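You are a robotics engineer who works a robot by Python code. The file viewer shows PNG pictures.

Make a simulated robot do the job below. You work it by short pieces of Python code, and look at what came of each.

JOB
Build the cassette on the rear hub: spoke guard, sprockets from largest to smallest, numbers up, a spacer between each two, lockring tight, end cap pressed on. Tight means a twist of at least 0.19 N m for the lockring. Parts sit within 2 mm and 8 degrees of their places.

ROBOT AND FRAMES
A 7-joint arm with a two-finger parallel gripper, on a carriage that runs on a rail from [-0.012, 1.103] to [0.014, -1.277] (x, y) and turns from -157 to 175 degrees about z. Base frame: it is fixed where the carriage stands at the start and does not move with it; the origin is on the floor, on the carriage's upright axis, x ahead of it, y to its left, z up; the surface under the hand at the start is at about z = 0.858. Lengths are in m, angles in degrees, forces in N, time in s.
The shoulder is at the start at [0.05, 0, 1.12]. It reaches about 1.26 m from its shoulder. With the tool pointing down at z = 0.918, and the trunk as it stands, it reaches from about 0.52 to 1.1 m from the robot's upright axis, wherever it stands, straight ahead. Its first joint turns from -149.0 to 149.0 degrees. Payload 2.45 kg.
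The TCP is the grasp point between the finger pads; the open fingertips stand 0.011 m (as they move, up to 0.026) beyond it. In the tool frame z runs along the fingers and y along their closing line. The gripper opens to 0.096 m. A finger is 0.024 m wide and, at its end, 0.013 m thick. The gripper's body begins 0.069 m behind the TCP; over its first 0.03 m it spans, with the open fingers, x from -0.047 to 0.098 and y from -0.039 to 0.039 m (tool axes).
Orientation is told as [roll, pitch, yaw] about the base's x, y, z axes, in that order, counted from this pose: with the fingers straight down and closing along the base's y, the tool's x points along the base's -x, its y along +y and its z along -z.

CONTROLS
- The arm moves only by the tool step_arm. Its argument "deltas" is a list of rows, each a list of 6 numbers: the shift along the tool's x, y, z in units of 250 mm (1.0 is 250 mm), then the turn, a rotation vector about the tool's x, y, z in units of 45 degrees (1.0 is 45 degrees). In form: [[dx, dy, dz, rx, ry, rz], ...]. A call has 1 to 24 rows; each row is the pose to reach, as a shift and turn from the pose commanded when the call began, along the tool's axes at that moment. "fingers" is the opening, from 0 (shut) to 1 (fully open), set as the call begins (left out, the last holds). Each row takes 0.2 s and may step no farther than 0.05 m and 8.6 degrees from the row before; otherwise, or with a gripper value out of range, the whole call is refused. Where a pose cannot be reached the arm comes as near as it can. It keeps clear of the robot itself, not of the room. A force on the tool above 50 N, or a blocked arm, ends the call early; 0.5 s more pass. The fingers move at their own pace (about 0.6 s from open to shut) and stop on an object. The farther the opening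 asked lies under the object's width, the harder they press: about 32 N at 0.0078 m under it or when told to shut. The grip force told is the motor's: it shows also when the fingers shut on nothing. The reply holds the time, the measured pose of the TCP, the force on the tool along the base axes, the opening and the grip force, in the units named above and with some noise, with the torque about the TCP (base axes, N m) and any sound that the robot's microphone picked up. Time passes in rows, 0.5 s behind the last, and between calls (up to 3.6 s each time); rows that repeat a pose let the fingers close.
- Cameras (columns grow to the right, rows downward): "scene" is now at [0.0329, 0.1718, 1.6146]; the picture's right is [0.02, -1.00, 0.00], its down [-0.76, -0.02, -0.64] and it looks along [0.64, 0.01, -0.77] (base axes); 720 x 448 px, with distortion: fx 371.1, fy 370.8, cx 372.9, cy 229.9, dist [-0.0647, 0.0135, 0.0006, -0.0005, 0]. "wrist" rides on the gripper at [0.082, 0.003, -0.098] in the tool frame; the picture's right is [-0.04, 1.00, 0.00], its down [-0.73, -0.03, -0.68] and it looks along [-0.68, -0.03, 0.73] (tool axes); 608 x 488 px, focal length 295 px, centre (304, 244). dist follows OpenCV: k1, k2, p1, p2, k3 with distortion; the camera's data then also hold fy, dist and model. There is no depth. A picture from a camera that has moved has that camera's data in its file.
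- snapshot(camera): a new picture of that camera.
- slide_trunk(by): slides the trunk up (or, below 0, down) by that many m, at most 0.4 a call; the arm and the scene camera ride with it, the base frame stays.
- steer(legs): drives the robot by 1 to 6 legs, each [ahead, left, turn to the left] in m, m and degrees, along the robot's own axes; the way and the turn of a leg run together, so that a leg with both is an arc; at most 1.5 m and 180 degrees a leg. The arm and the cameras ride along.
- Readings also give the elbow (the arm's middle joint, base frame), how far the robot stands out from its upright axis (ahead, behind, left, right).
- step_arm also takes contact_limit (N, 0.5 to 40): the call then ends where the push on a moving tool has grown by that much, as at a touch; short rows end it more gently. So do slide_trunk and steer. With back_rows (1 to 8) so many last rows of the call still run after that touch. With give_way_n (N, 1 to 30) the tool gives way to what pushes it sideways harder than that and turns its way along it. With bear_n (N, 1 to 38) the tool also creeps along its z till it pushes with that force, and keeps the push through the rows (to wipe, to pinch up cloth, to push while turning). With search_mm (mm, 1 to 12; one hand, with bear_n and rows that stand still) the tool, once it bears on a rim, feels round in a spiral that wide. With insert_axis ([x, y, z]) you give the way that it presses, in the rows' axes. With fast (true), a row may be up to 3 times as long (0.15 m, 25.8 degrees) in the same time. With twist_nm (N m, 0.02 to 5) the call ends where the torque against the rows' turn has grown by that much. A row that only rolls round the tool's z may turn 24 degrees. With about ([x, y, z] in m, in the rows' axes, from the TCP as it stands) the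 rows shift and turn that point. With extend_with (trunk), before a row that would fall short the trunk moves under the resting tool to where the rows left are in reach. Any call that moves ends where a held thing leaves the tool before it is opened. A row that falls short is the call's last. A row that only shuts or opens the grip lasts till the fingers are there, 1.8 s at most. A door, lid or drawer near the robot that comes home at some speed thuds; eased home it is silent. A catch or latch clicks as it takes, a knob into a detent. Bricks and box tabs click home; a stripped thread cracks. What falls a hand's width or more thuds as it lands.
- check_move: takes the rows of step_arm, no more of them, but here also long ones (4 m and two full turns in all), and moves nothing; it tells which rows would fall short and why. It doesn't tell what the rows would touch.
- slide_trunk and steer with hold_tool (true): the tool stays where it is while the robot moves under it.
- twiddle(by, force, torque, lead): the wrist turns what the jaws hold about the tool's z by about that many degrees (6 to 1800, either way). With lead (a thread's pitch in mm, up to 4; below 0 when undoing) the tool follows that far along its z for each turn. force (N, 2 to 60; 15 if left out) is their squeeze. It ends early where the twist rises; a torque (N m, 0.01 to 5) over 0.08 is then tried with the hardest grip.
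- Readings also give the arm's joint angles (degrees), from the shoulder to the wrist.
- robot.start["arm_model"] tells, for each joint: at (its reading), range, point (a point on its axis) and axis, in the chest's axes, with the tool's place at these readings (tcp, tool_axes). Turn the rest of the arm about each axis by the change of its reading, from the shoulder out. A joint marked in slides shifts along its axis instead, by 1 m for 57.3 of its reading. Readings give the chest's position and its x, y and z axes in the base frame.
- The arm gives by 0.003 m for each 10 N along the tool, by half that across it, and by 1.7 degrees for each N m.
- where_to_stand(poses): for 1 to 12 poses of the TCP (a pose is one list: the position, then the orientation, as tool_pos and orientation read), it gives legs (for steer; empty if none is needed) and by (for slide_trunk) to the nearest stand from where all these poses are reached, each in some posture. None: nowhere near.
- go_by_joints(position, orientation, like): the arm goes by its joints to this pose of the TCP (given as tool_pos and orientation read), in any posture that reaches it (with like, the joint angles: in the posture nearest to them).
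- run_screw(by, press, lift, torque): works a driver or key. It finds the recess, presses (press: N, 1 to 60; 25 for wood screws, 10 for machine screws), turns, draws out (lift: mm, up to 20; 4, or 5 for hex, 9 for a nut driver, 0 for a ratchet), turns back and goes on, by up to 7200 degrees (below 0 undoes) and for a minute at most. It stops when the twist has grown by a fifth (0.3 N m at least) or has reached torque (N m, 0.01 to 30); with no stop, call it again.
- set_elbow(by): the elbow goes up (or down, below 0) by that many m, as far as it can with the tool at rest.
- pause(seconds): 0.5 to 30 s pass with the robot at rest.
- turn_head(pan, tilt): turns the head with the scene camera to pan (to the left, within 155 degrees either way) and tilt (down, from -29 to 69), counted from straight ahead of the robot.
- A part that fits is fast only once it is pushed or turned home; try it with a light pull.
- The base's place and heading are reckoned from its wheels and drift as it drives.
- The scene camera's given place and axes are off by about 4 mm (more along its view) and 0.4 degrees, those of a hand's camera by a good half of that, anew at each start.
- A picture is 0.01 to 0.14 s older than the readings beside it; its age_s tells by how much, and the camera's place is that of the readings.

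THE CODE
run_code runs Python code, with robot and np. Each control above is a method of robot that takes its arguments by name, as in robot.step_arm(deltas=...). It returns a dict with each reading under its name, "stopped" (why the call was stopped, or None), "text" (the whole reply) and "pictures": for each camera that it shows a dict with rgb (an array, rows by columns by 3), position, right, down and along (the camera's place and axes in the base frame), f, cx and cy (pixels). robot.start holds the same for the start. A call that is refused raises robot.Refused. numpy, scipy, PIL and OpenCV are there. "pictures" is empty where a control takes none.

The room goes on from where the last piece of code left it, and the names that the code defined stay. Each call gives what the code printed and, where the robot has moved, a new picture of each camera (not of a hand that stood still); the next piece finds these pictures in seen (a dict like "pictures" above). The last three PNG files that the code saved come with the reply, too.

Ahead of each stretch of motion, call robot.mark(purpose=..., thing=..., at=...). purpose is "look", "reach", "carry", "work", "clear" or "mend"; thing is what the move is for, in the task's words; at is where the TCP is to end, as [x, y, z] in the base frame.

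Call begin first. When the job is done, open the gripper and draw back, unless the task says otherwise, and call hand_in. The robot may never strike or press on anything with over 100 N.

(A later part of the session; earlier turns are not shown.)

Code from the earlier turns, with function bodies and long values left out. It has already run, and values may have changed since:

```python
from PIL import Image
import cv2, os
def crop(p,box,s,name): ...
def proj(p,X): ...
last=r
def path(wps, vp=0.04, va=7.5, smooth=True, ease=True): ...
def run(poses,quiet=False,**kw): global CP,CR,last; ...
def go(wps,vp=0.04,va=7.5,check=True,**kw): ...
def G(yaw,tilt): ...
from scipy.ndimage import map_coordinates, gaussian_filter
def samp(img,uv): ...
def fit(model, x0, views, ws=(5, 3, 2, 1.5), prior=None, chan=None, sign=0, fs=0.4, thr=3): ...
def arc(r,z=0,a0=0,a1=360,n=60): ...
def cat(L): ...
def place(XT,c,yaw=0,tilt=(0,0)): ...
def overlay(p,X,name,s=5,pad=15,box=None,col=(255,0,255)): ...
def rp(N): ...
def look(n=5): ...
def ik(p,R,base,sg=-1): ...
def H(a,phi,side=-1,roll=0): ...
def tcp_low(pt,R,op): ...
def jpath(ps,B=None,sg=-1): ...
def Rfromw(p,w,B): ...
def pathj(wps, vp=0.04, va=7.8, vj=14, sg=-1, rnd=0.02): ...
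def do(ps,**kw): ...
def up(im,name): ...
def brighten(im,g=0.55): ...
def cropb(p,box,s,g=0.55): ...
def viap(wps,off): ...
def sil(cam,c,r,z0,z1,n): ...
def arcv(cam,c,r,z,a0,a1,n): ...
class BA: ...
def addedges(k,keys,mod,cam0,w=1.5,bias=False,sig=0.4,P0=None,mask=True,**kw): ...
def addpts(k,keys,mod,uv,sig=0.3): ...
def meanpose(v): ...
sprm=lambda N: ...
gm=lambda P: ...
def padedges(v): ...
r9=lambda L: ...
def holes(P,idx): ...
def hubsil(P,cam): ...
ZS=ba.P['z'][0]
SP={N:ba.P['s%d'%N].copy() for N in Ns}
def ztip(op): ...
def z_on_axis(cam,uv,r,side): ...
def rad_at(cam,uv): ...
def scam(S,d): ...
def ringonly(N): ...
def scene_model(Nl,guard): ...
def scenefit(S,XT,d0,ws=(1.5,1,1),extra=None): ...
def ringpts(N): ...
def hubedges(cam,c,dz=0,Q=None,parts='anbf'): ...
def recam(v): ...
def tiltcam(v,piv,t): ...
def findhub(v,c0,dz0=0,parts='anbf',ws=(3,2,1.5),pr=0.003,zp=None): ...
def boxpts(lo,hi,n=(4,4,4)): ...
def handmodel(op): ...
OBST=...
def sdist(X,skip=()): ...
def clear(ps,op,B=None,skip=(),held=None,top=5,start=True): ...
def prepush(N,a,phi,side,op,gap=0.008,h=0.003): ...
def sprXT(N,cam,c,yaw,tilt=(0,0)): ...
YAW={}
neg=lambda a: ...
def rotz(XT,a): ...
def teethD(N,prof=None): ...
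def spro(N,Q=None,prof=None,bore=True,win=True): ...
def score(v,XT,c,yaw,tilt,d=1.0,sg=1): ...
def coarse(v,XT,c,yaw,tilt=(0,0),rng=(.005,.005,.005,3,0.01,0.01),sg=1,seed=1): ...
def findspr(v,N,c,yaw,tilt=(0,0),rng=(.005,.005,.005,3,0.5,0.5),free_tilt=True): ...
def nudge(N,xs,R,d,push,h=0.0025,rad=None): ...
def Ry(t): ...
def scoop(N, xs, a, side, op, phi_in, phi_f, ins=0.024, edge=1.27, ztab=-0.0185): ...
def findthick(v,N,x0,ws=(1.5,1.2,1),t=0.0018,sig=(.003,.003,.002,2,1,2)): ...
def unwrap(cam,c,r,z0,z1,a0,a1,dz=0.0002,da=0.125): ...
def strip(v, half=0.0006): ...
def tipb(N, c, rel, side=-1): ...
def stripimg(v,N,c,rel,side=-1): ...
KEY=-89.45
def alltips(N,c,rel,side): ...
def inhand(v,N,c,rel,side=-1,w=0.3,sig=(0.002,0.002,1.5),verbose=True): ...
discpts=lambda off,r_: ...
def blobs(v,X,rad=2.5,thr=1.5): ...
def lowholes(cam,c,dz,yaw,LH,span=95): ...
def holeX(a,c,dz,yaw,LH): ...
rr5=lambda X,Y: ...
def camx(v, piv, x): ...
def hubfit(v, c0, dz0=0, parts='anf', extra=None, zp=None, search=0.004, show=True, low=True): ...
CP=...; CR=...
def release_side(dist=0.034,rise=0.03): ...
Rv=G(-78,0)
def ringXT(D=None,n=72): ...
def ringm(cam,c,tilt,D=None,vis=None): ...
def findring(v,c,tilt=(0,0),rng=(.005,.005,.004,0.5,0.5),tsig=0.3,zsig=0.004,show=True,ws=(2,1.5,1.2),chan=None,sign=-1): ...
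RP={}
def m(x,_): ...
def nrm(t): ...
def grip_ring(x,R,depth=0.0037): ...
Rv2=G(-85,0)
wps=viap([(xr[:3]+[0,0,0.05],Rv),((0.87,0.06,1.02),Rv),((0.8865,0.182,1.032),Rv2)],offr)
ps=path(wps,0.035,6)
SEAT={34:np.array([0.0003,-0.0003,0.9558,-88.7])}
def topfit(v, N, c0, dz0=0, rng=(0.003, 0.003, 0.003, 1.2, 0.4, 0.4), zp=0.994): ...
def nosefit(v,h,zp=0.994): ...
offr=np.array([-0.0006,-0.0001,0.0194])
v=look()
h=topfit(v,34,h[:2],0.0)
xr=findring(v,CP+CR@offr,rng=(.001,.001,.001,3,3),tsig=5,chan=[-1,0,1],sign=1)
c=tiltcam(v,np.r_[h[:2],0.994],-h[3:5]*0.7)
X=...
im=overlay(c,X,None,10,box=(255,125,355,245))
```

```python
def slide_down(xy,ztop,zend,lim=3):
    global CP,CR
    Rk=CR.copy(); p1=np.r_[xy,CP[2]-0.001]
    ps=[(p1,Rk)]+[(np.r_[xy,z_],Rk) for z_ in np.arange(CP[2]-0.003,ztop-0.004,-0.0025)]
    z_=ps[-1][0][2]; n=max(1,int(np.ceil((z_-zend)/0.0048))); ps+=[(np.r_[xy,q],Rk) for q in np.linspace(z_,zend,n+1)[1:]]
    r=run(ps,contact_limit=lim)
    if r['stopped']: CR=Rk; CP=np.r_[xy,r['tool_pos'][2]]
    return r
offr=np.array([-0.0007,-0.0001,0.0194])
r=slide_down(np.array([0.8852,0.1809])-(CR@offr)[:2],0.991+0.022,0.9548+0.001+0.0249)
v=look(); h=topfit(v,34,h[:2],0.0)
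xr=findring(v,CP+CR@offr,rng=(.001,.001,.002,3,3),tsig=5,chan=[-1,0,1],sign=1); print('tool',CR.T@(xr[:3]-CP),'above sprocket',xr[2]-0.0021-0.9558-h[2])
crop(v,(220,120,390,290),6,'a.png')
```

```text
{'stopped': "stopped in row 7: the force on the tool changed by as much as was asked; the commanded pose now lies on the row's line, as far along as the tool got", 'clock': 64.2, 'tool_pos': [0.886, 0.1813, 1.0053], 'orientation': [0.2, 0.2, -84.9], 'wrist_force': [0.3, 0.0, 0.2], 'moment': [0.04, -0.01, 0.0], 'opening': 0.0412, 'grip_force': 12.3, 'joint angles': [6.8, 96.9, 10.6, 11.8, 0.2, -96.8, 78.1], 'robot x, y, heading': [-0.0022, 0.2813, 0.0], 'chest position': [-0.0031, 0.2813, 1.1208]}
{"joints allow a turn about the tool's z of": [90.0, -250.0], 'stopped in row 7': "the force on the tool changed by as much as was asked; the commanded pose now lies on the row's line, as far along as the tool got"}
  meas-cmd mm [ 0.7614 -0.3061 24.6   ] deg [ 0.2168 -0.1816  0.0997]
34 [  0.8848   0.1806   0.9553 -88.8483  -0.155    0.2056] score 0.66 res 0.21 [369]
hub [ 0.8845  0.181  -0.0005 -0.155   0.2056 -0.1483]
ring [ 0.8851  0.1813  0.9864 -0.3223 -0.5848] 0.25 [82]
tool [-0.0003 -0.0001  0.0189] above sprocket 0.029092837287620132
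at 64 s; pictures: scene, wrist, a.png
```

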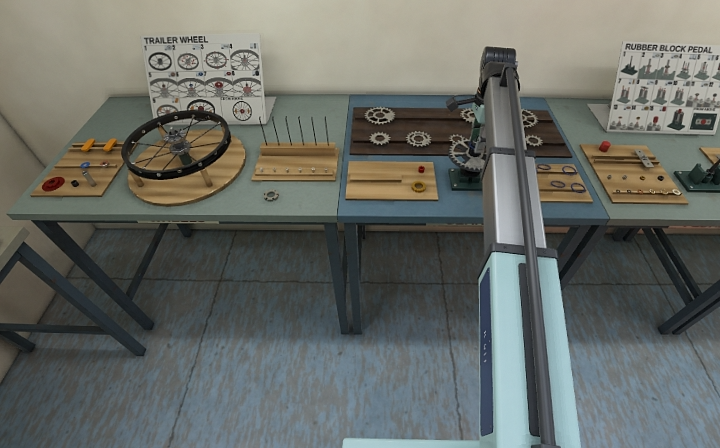

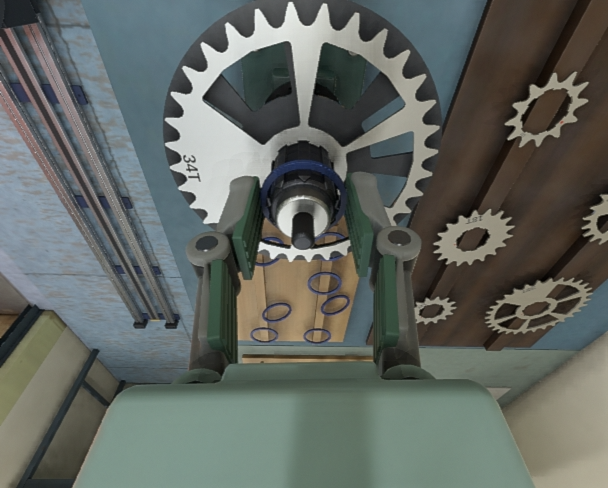

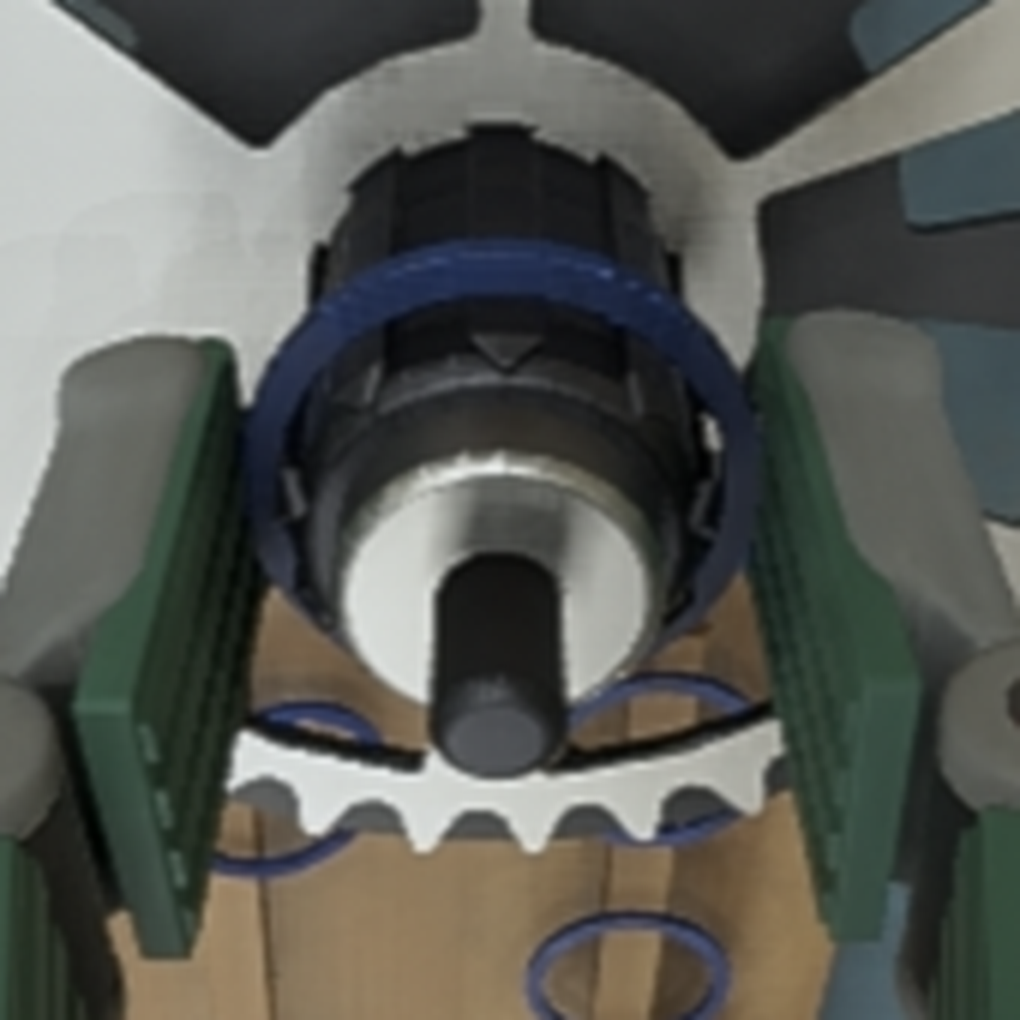

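```python
xy=CP[:2]+[-0.0005,-0.0001]; zend=0.9558+h[2]+0.001+0.0249
ps=[(np.r_[xy,z_],CR) for z_ in np.linspace(CP[2],zend,7)[1:]]; Rk=CR.copy()
r=run(ps,contact_limit=5)
if r['stopped']: CR=Rk; CP=np.r_[xy,r['tool_pos'][2]]
v=look(); h=topfit(v,34,h[:2],0.0)
xr=findring(v,CP+CR@offr,rng=(.001,.001,.002,3,3),tsig=5,chan=[-1,0,1],sign=1); print('tool',CR.T@(xr[:3]-CP),'above sprocket',xr[2]-0.0021-0.9558-h[2])
crop(v,(220,120,390,290),6,'a.png')
```

```text
{'stopped': None, 'clock': 65.9, 'tool_pos': [0.8856, 0.181, 0.9809], 'orientation': [0.2, 0.3, -84.9], 'wrist_force': [-0.6, 2.5, 1.8], 'moment': [0.08, -0.01, 0.0], 'opening': 0.0412, 'grip_force': 12.5, 'joint angles': [6.8, 95.3, 10.5, 11.7, 0.4, -95.2, 78.0], 'robot x, y, heading': [-0.0022, 0.2814, 0.0], 'chest position': [-0.0039, 0.2807, 1.1198]}
{"joints allow a turn about the tool's z of": [90.0, -250.0]}
  meas-cmd mm [ 0.8614 -0.5061 -0.2533] deg [ 0.3164 -0.1728  0.0995]
34 [  0.8846   0.1806   0.9543 -88.8715  -0.3564   0.1576] score 0.53 res 0.23 [328]
hub [ 0.8844  0.1811 -0.0015 -0.3564  0.1576 -0.1715]
ring [ 0.8848  0.1809  0.9625 -2.817  -1.9558] 0.17 [65]
tool [-0.0007 -0.      0.0186] above sprocket 0.006170291727715216
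at 66 s; pictures: scene, wrist, a.png
```

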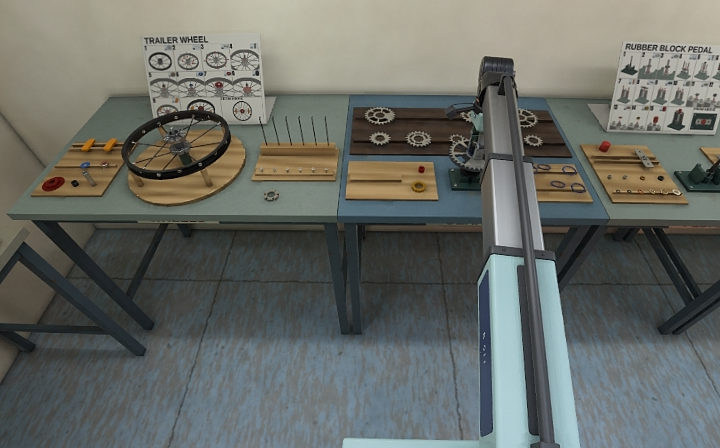

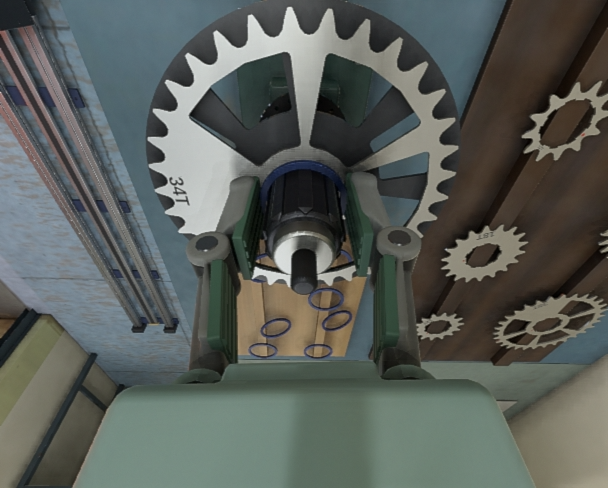

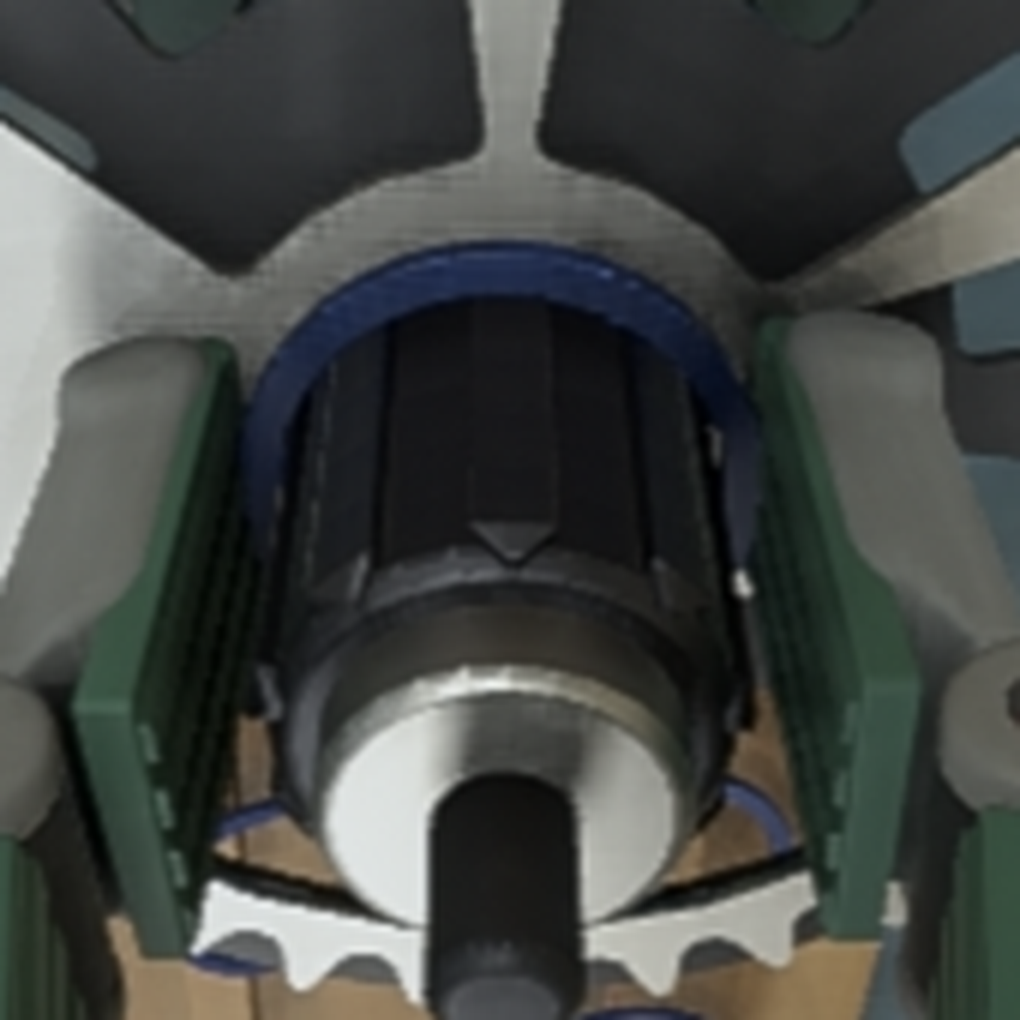

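```python
def release_top(op,rise,via=None):
    p=CP.copy(); robot.mark(purpose='clear',thing='cassette',at=list(map(float,p+[0,0,rise])))
    ps=[(p,CR)]+path([(p+[0,0,rise],CR)],0.022)
    return run(ps,fingers=op/0.096)
r=release_top(0.052,0.072)
v=look(); h=topfit(v,34,h[:2],0.0)
xr=findring(v,np.r_[h[:2],0.9558+h[2]+0.0021],rng=(.001,.001,.003,3,3),tsig=2,chan=[-1,0,1],sign=1); print('spacer top above sprocket',xr[2]-0.9558-h[2],xr[:2]-h[:2])
overlay(v,ringm(v,xr[:3],xr[3:])[0],'a.png',None,pad=25)
```

```text
{'stopped': None, 'clock': 68.1, 'tool_pos': [0.8839, 0.1803, 1.0527], 'orientation': [0.1, 0.1, -84.9], 'wrist_force': [-0.1, 0.7, 0.9], 'moment': [0.01, 0.02, 0.0], 'opening': 0.0518, 'grip_force': 0.1, 'joint angles': [6.7, 100.0, 10.8, 11.9, 0.0, -99.9, 78.1], 'robot x, y, heading': [-0.0022, 0.2814, 0.0], 'chest position': [-0.0038, 0.2805, 1.1198]}
{"joints allow a turn about the tool's z of": [90.0, -250.0]}
  meas-cmd mm [-0.8386 -1.2061 -0.4533] deg [ 0.1084 -0.0908  0.0999]
34 [  0.886    0.1811   0.9567 -88.7751   0.0826   0.1539] score 0.73 res 0.23 [415]
hub [ 0.8858  0.1813  0.0009  0.0826  0.1539 -0.0751]
ring [ 0.8861  0.1804  0.9577 -8.0668 -0.9278] 0.25 [87]
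spacer top above sprocket 0.0009707711129021135 [ 0.0004 -0.0009]
at 68 s; pictures: scene, wrist, a.png
```

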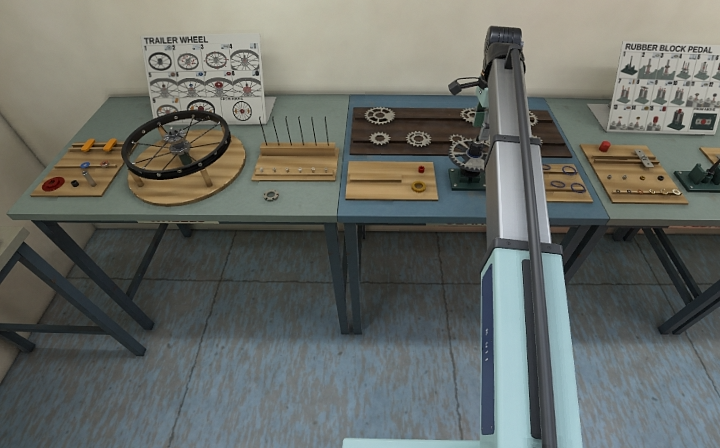

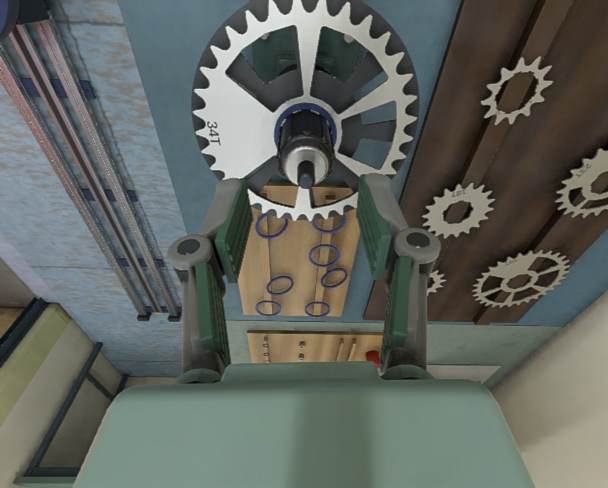

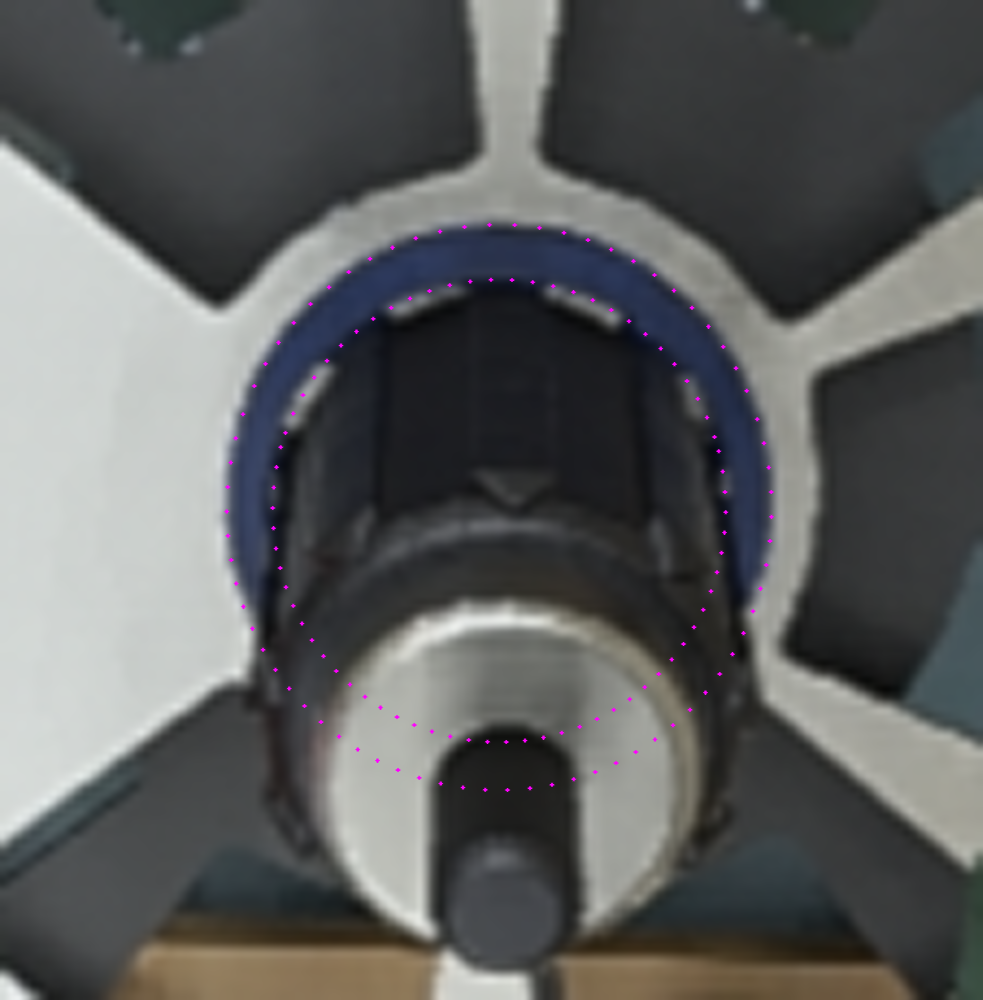

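```python
OP=0.022
pre,Rp,dirp=prepush(30,0,27,1,OP,h=0.010)
B=last['chest position']; pm=np.array([1.0,0.04,1.05]); wm=ik(pre,Rp,B)[3:]*0.55+ik(CP,CR,B)[3:]*0.45
ps=pathj([(pm,Rfromw(pm,wm,B)),(pre+[-0.01,0,0.04],Rp),(pre,Rp)],0.035,7.5); print(len(ps),clear(ps,OP)); print(jpath(ps).round(1)[::3])
robot.mark(purpose='reach',thing='30-tooth sprocket',at=list(map(float,pre)))
r=do(ps,fingers=OP/0.096); OP=r['opening']
v=look(); x30=findspr(v,30,np.r_[SP[30][:2],ZS],YAW[30])
up(overlay(v,place(spro(30),x30[:3],x30[3],x30[4:])[0],None,5,box=(210,0,390,290)),'a.png')
```

```text
14 [(('finger', 'boards'), np.float64(11.5), 14), (('finger', 'axle'), np.float64(11.6), 1.3), (('finger', 30), np.float64(12.7), 14), (('knuckle', 14), np.float64(12.7), 14), (('finger', 14), np.float64(12.8), 14)]
[[  7.8 100.    0.9   1.7 -97.1  76.8]
 [ 14.   98.7   0.9  12.7 -78.3  67.2]
 [ 18.7  95.3   0.9  24.2 -58.5  57.3]
 [ 20.4  89.3   0.9  33.1 -42.   49.9]
 [ 20.8  83.8   0.9  41.2 -28.7  42.7]]
{'stopped': None, 'clock': 71.5, 'tool_pos': [1.1263, -0.0517, 0.9033], 'orientation': [63.1, -0.1, -90.0], 'wrist_force': [0.0, -0.3, -1.1], 'moment': [0.01, 0.02, 0.01], 'opening': 0.0221, 'grip_force': 0.1, 'joint angles': [20.6, 82.9, 13.6, 14.7, 42.2, -27.7, 41.6], 'robot x, y, heading': [-0.0022, 0.2814, 0.0], 'chest position': [-0.0037, 0.2805, 1.1198]}
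{"joints allow a turn about the tool's z of": [130.0, -210.0]}
  meas-cmd mm [3.1152 1.2704 0.6362] deg [-0.1    -0.1     0.0001]
30 [   1.2113   -0.0558    0.8689 -139.2745   -0.0951    0.1155] score 0.69 res 0.15 [395]
at 71 s; pictures: scene, wrist, a.png
```

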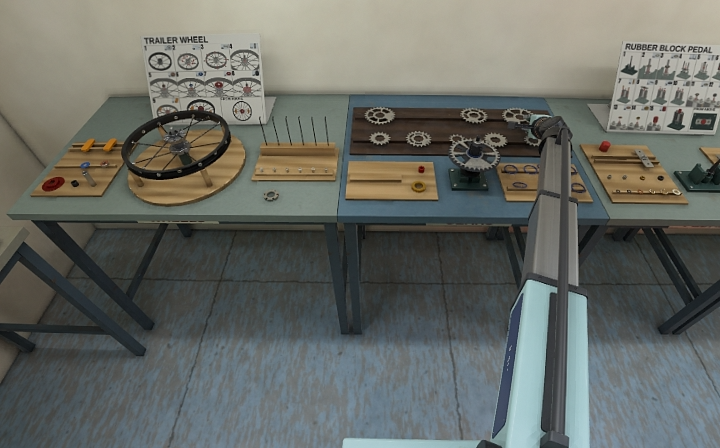

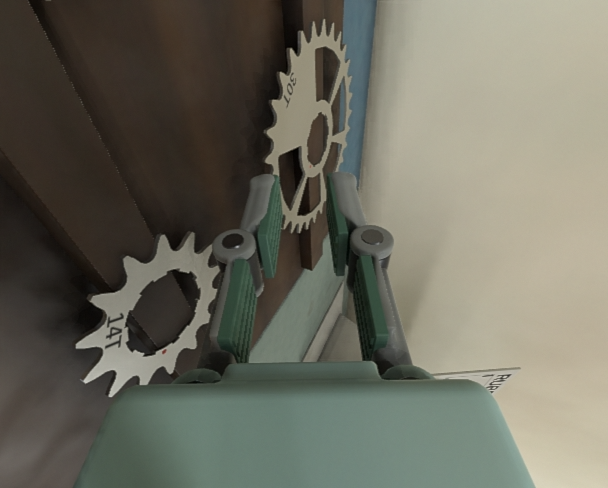

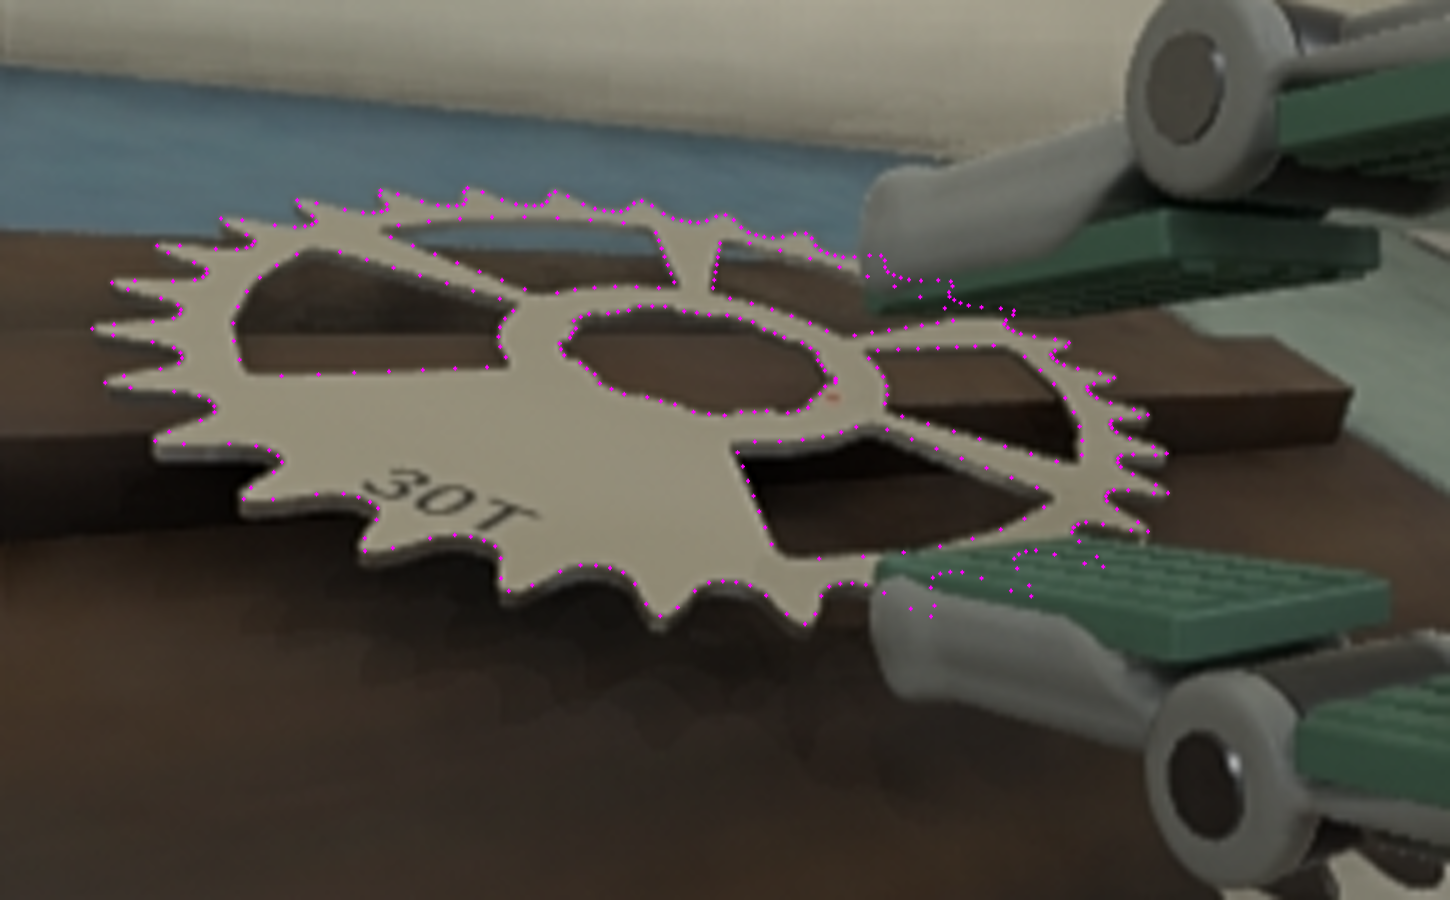

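```python
def railedge(v,xs,N):
    # far edge of the rail, from the near edge's step, left of the sprocket
    out=[]
    for dy in(rp(N)+0.012,-rp(N)-0.012):
        xsx=np.arange(xs[0]-0.035,xs[0]+0.03,0.0002); X=np.array([[x_,xs[1]+dy+q,xs[2]-0.0018] for x_ in xsx for q in np.linspace(-.004,.004,9)])
        I=samp(v['rgb'].astype(float),proj(v,X)).mean(1).reshape(len(xsx),9).mean(1); g=np.gradient(gaussian_filter(I,3))
        i=g.argmax(); m_=(xsx>xsx[i]+0.015)&(xsx<xsx[i]+0.03); j=np.flatnonzero(m_)[g[m_].argmin()] if m_.any() else i
        out.append((round((xsx[i]-xs[0])*1000,1),round((xsx[j]-xs[0])*1000,1)))
    return out
print(railedge(v,x30,30))
def nudge(N,xs,R,d,push,h=0.0018):
    zt=xs[2]+h; rad=rp(N)-0.0028
    a=tcp_low(np.r_[xs[:2],zt]-d*(rp(N)+0.0065),R,OP); b=tcp_low(np.r_[xs[:2],zt]+d*(push-rad),R,OP)
    return path([(a,R),(b,R)],0.006)+[(b-R[:,2]*0.0045,R),(b-R[:,2]*0.0095,R)]
ps=nudge(30,x30,Rp,dirp,0.016); print(clear(ps,OP,skip=(30,)))
robot.mark(purpose='work',thing='30-tooth sprocket',at=list(map(float,ps[-1][0])))
r=run(ps,contact_limit=5)
v=look(); up(cropb(v,(220,0,380,290),5,0.7),'a.png')
xb=findspr(v,30,x30[:3]+[0.016,0,0],x30[3],(0,7),rng=(.005,.006,.003,5,2,8))
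```

```text
[(np.float64(-13.2), np.float64(11.2)), (np.float64(-11.2), np.float64(18.8))]
[(('finger', 'boards'), np.float64(1.0), 4.7), (('knuckle', 14), np.float64(2.3), 4.7), (('finger', 14), np.float64(6.8), 2), (('finger', 'table'), np.float64(7.5), 4.7), (('knuckle', 'nearrail'), np.float64(13.1), 3)]
{'stopped': None, 'clock': 74.0, 'tool_pos': [1.1452, -0.0546, 0.8977], 'orientation': [63.1, -0.2, -90.0], 'wrist_force': [-0.1, 0.8, -0.5], 'moment': [-0.04, 0.01, -0.03], 'opening': 0.0221, 'grip_force': 0.1, 'joint angles': [20.3, 82.6, 14.2, 15.2, 42.2, -27.4, 41.6], 'robot x, y, heading': [-0.0022, 0.2814, 0.0], 'chest position': [-0.0038, 0.2805, 1.1198]}
{"joints allow a turn about the tool's z of": [130.0, -210.0]}
  meas-cmd mm [2.3202 1.1751 1.1773] deg [-0.2    -0.1     0.0002]
30 [   1.2307   -0.0528    0.8695 -134.9666   -0.1693   10.7997] score 0.52 res 0.19 [399]
at 74 s; pictures: scene, wrist, a.png
```

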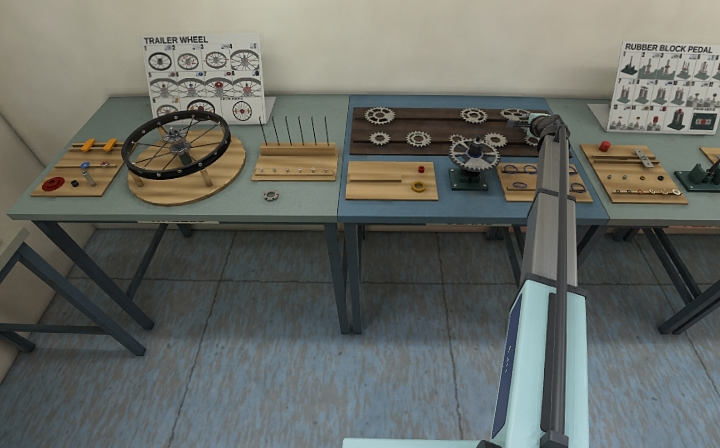

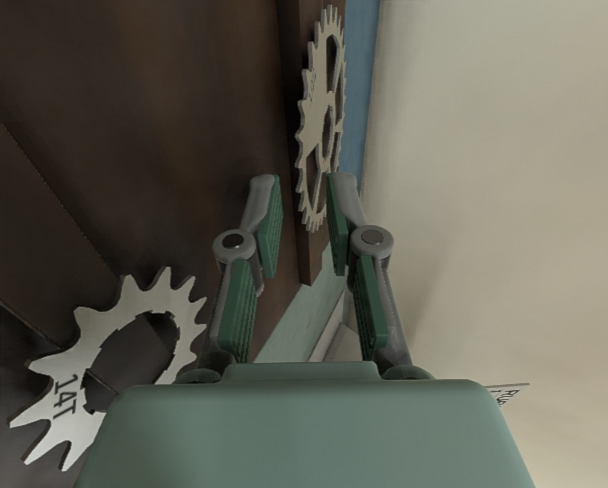

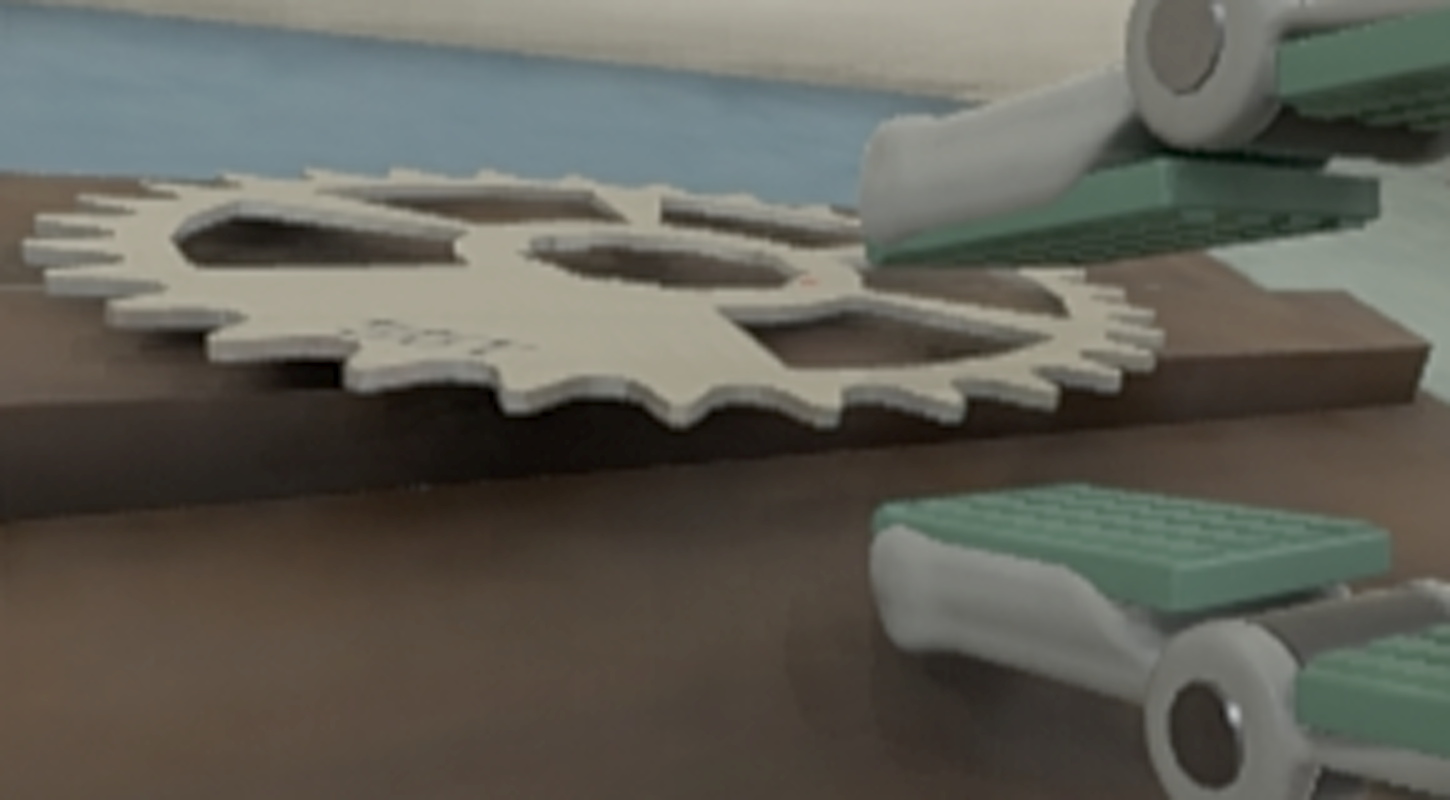

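```python
ZT=0.871-0.0018-0.0105-0.0065+0.0005
(pi_,Ri),(pf,Rf),off30=scoop(30,xb,0,1,OP,22,18,edge=1.2728)
pi_=pi_-[0,0,0.0003]
ps=path([(pi_,Ri),(pf,Rf)],0.007,2.5); print(len(ps),clear(ps,OP,skip=(30,)))
robot.mark(purpose='reach',thing='30-tooth sprocket',at=list(map(float,pf)))
r=run(ps,contact_limit=6)
v=look(); v['mask']=v['mask']*False; v['mask'][360:]=True; up(cropb(v,(240,0,360,290),5,0.7),'b.png')
xc=findspr(v,30,xb[:3]+[0.001,0,0.0005],xb[3],(-0.2,12),rng=(.003,.003,.002,1.5,1,2.5)); t_=CR.T@(xc[:3]-CP); print('in tool',t_)
if not r['stopped'] and t_[2]<off30[2]+0.004:
    r=run([(CP,CR)],fingers=0)
    v=look(); ih=inhand(v,30,(t_[0],t_[2]+0.0006),xc[3]-0,side=1); Image.fromarray(cv2.resize(stripimg(v,30,ih[:2],ih[2],1),None,fx=1,fy=2)).save('a.png')
```

```text
7 [(('finger', 'boards'), np.float64(-0.3), 4), (('finger', 'table'), np.float64(6.2), 4), (('body', 14), np.float64(7.3), 6), (('knuckle', 14), np.float64(7.7), 0), (('finger', 'farrail'), np.float64(8.0), 5.7)]
{'stopped': None, 'clock': 76.3, 'tool_pos': [1.1722, -0.0518, 0.895], 'orientation': [72.2, 0.1, -90.0], 'wrist_force': [0.5, 0.6, -0.6], 'moment': [0.04, 0.0, -0.01], 'opening': 0.0224, 'grip_force': 0.4, 'joint angles': [19.9, 80.8, 14.7, 15.7, 64.0, -21.2, 21.4], 'robot x, y, heading': [-0.0022, 0.2814, 0.0], 'chest position': [-0.0037, 0.2804, 1.1198]}
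{"joints allow a turn about the tool's z of": [150.0, -190.0]}
  meas-cmd mm [2.5121 1.0155 0.8753] deg [ 0.1    -0.2    -0.0002]
30 [   1.2321   -0.0538    0.8704 -134.9846   -0.375    11.8392] score 0.43 res 0.22 [445]
in tool [-0.001  -0.0032  0.0667]
{'stopped': None, 'clock': 76.8, 'tool_pos': [1.1723, -0.0519, 0.895], 'orientation': [72.2, 0.1, -90.0], 'wrist_force': [-0.3, -0.3, -0.4], 'moment': [-0.02, -0.04, 0.02], 'opening': 0.0019, 'grip_force': 28.5, 'joint angles': [19.9, 80.7, 14.7, 15.7, 64.1, -21.1, 21.2], 'robot x, y, heading': [-0.0022, 0.2814, 0.0], 'chest position': [-0.0037, 0.2804, 1.1198]}
{'mean force': [-0.21, 0.13, -0.58], "joints allow a turn about the tool's z of": [150.0, -190.0]}
  meas-cmd mm [2.6121 0.9155 0.8753] deg [ 0.1    -0.2    -0.0002]
in hand [  -0.001     0.0674 -134.9652] +- [0.0001 0.0002 0.1381] 15 res deg [-0.06  0.02 -0.09  0.02 -0.01  0.01  0.08 -0.05  0.03  0.03 -0.02 -0.09 -0.11  0.23  0.07]
at 77 s; pictures: scene, wrist, b.png, a.png
```

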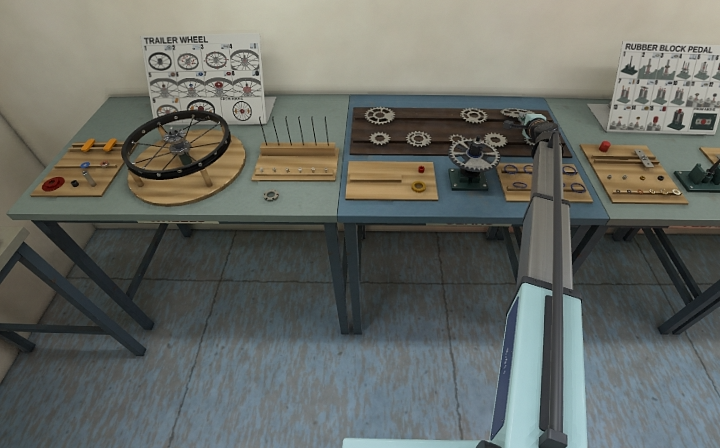

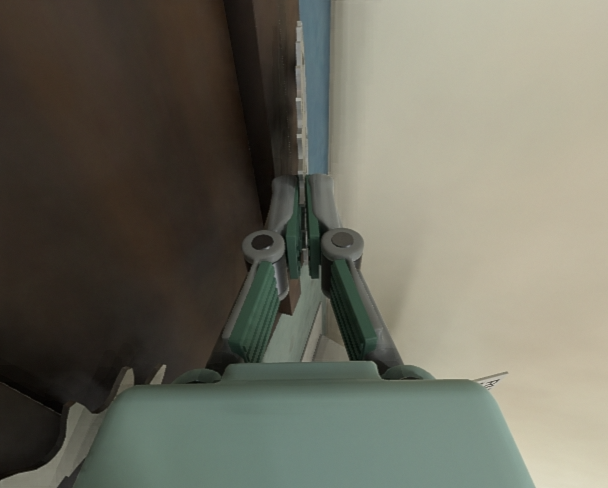

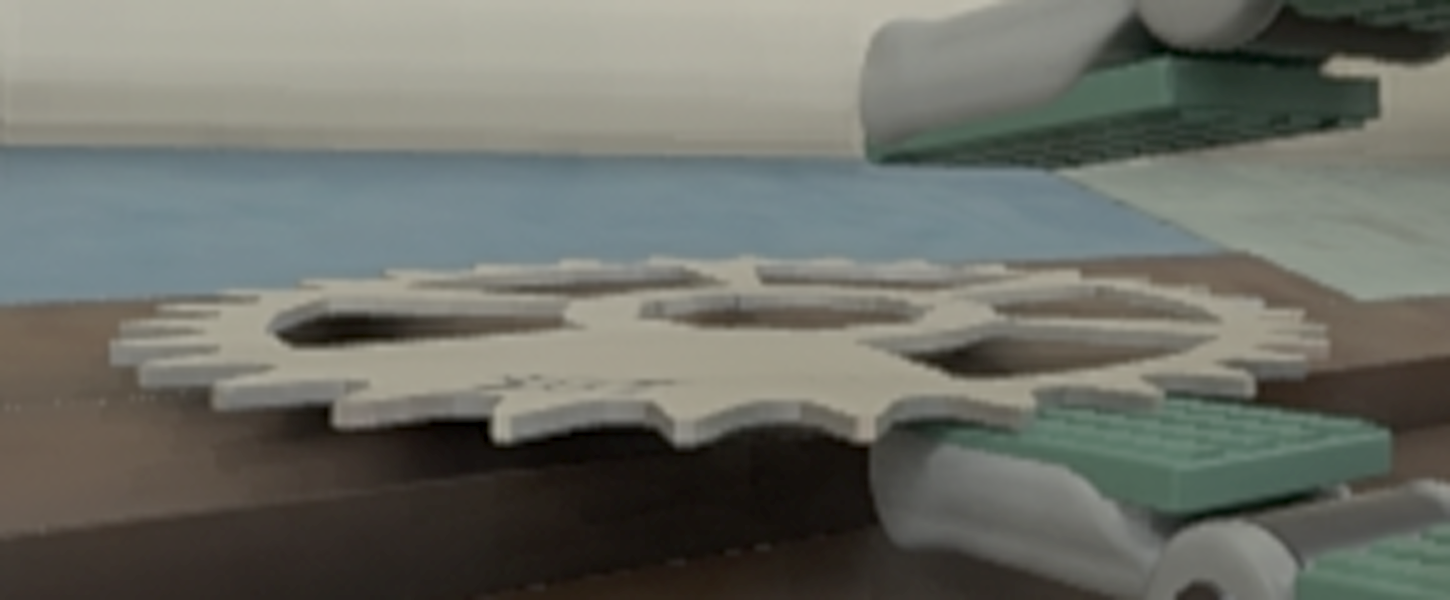

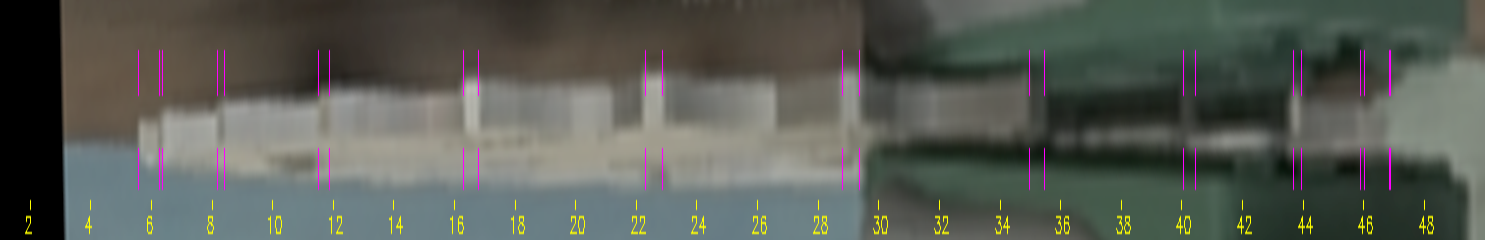

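```python
def carry_side(N,ih,side,mid,zc=1.026):
    off=np.array([ih[0],0,ih[1]]); a=KEY-ih[2]; Ra=H(a,0,side); c=CP+CR@off
    a0=np.degrees(np.arctan2(CR[1,2],CR[0,2])); Rl=Ry(-4)@CR
    OBST.pop(N,None)
    wps=viap([(c+[-0.003,0,0.045],Rl),(mid,H(a0+(a-a0)*0.65,3,side)),((0.8860,0.1818,zc),Ra)],off)
    ps=path(wps,0.03,5.5); print(len(ps),clear(ps[1:],0.002,held=discpts(off,rp(N)+0.004),start=False)); print(jpath(ps).round(1)[::4])
    return ps
ps=carry_side(30,ih,1,(1.04,0.07,1.03))
robot.mark(purpose='carry',thing='30-tooth sprocket',at=list(map(float,np.r_[ps[-1][0][:2],0.975])))
r=do(ps)
v=look(); ih2=inhand(v,30,ih[:2],ih[2],1); xh=hubfit(v,[0.886,0.1818],0.001); print('sprocket',CP+CR@[ih2[0],0,ih2[1]])
c=v['_hub'][0]; c.pop('_g',None); xs=findspr(c,34,np.r_[xh[:2],0.9558+xh[2]],-88.7,rng=(.001,.001,.001,1,.3,.3)); print('34T',xs[:3]-xh[:3])
up(brighten(overlay(c,np.vstack([v['_hub'][1],arcv(c,xh[:2],0.0208,0.9558+0.0025+xh[2],-100,100,30)[0]]),None,4,box=(0,0,340,290)),0.7),'a.png')
```

```text
16 [(('held', 'axle'), np.float64(12.7), 11.7), (('finger', 'hub'), np.float64(26.9), 13), (('held', 'hub'), np.float64(27.3), 12), (('finger', 'axle'), np.float64(35.4), 12.7), (('body', 14), np.float64(41.5), 0)]
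[[ 20.   81.3   1.   66.2 -21.   19.4]
 [ 22.2  83.1   0.9  83.1 -34.    2.6]
 [ 24.7  84.5   0.8  89.4 -51.8  -3.7]
 [ 25.3  83.5   0.8  91.7 -64.   -6.5]]
{'stopped': None, 'clock': 80.7, 'tool_pos': [0.8401, 0.1346, 1.0233], 'orientation': [90.1, -0.2, -44.6], 'wrist_force': [0.6, 0.1, -0.3], 'moment': [-0.05, 0.04, -0.01], 'opening': 0.0019, 'grip_force': 28.7, 'joint angles': [25.2, 82.3, 6.8, 7.8, 92.8, -70.8, -8.4], 'robot x, y, heading': [-0.0022, 0.2814, 0.0], 'chest position': [-0.0037, 0.2805, 1.1198]}
{"joints allow a turn about the tool's z of": [180.0, -160.0]}
  meas-cmd mm [ 2.0682  0.1418 -2.7   ] deg [-0.069  -0.2127 -0.115 ]
in hand [  -0.0007    0.0675 -134.6752] +- [0.0001 0.0002 0.1256] 15 res deg [-0.15  0.13 -0.09  0.01  0.    0.02 -0.03 -0.01  0.07 -0.05  0.01 -0.03  0.02  0.14 -0.01]
hub [ 0.8854  0.1832  0.0022 -0.0419 -0.0723  0.373 ] res 0.12 71 10
sprocket [0.8858 0.1821 1.026 ]
34 [  0.8853   0.183    0.958  -88.7399   0.0051   0.0402] score 0.6 res 0.2 [384]
34T [-0.0002 -0.0002  0.9558]
at 81 s; pictures: scene, wrist, a.png
```

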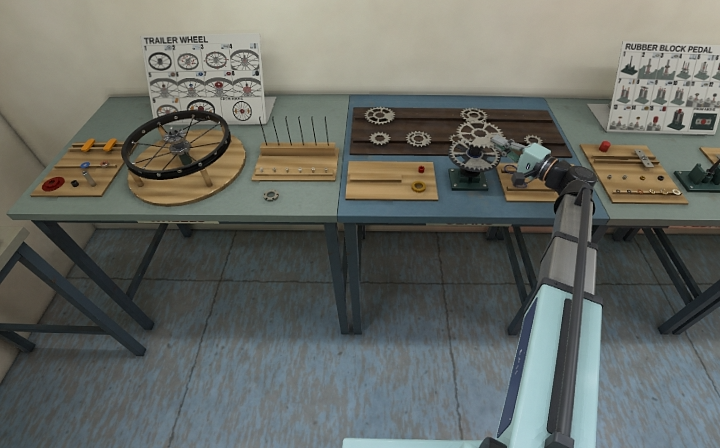

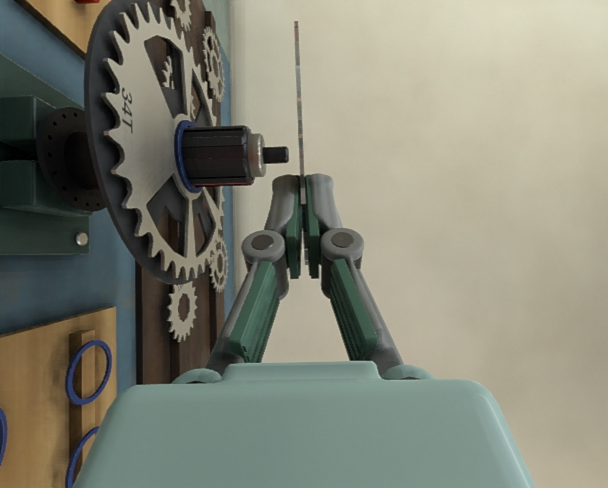

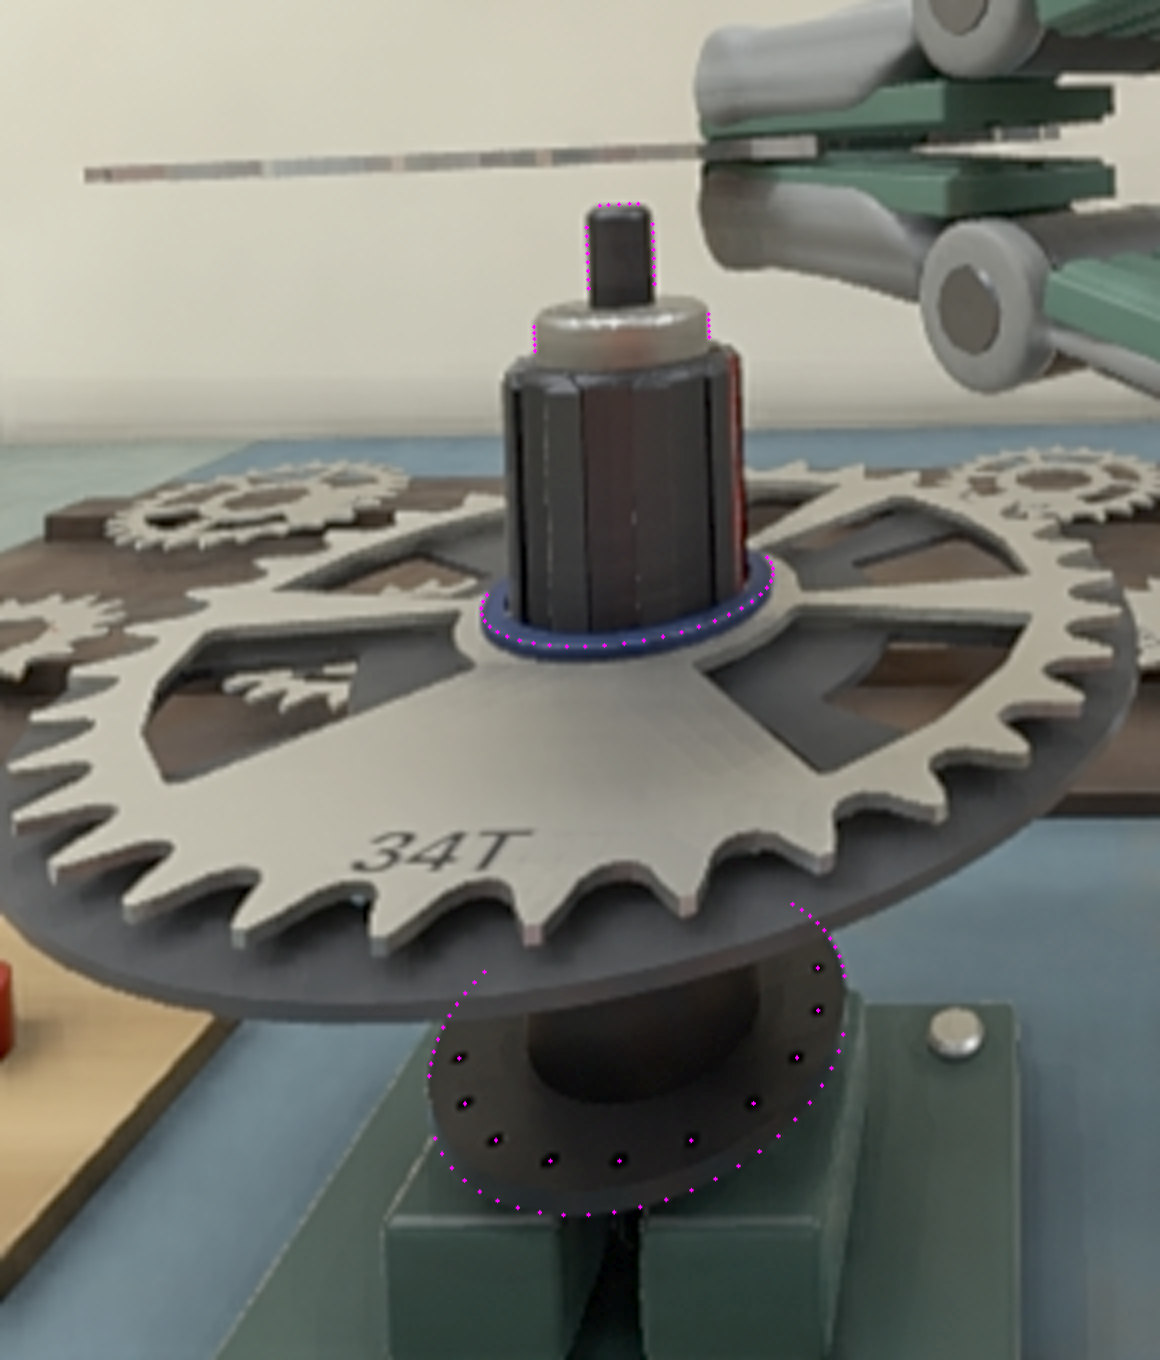

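```python
ihm=(ih+ih2)/2; off=np.array([ihm[0],0,ihm[1]]); Ra=H(KEY+xh[5]-ihm[2],-0.8,1)
r=go([(np.r_[xh[:2],0.992+xh[2]-0.002+0.0055]-Ra@off,Ra)],vp=0.01)
v=look(); ih3=inhand(v,30,ihm[:2],ihm[2],1); xh=hubfit(v,xh[:2],xh[2]-0.002,search=0.002); print('sprocket',CP+CR@[ih3[0],0,ih3[1]],CP+CR@off)
```

```text
{'stopped': None, 'clock': 81.9, 'tool_pos': [0.8407, 0.1349, 0.9969], 'orientation': [90.7, -0.2, -44.4], 'wrist_force': [-0.1, -0.6, -1.6], 'moment': [-0.05, 0.0, 0.01], 'opening': 0.0019, 'grip_force': 27.7, 'joint angles': [25.1, 79.9, 7.0, 7.9, 94.2, -71.2, -11.1], 'robot x, y, heading': [-0.0022, 0.2814, 0.0], 'chest position': [-0.0037, 0.2805, 1.1198]}
{"joints allow a turn about the tool's z of": [180.0, -160.0]}
  meas-cmd mm [ 2.9518 -0.5964  0.17  ] deg [-0.2113 -0.0732 -0.1434]
in hand [  -0.0008    0.0675 -134.7081] +- [0.0001 0.0002 0.1193] 16 res deg [-0.14  0.14 -0.08 -0.01  0.    0.06 -0.04 -0.    0.06 -0.06  0.    0.   -0.04  0.03  0.13 -0.  ]
hub [ 0.8859  0.1829  0.0003 -0.1438  0.0813  0.0569] res 0.08 69 10
sprocket [0.8854 0.1833 0.9977] [0.8854 0.1832 0.9977]
at 82 s; pictures: scene, wrist
```

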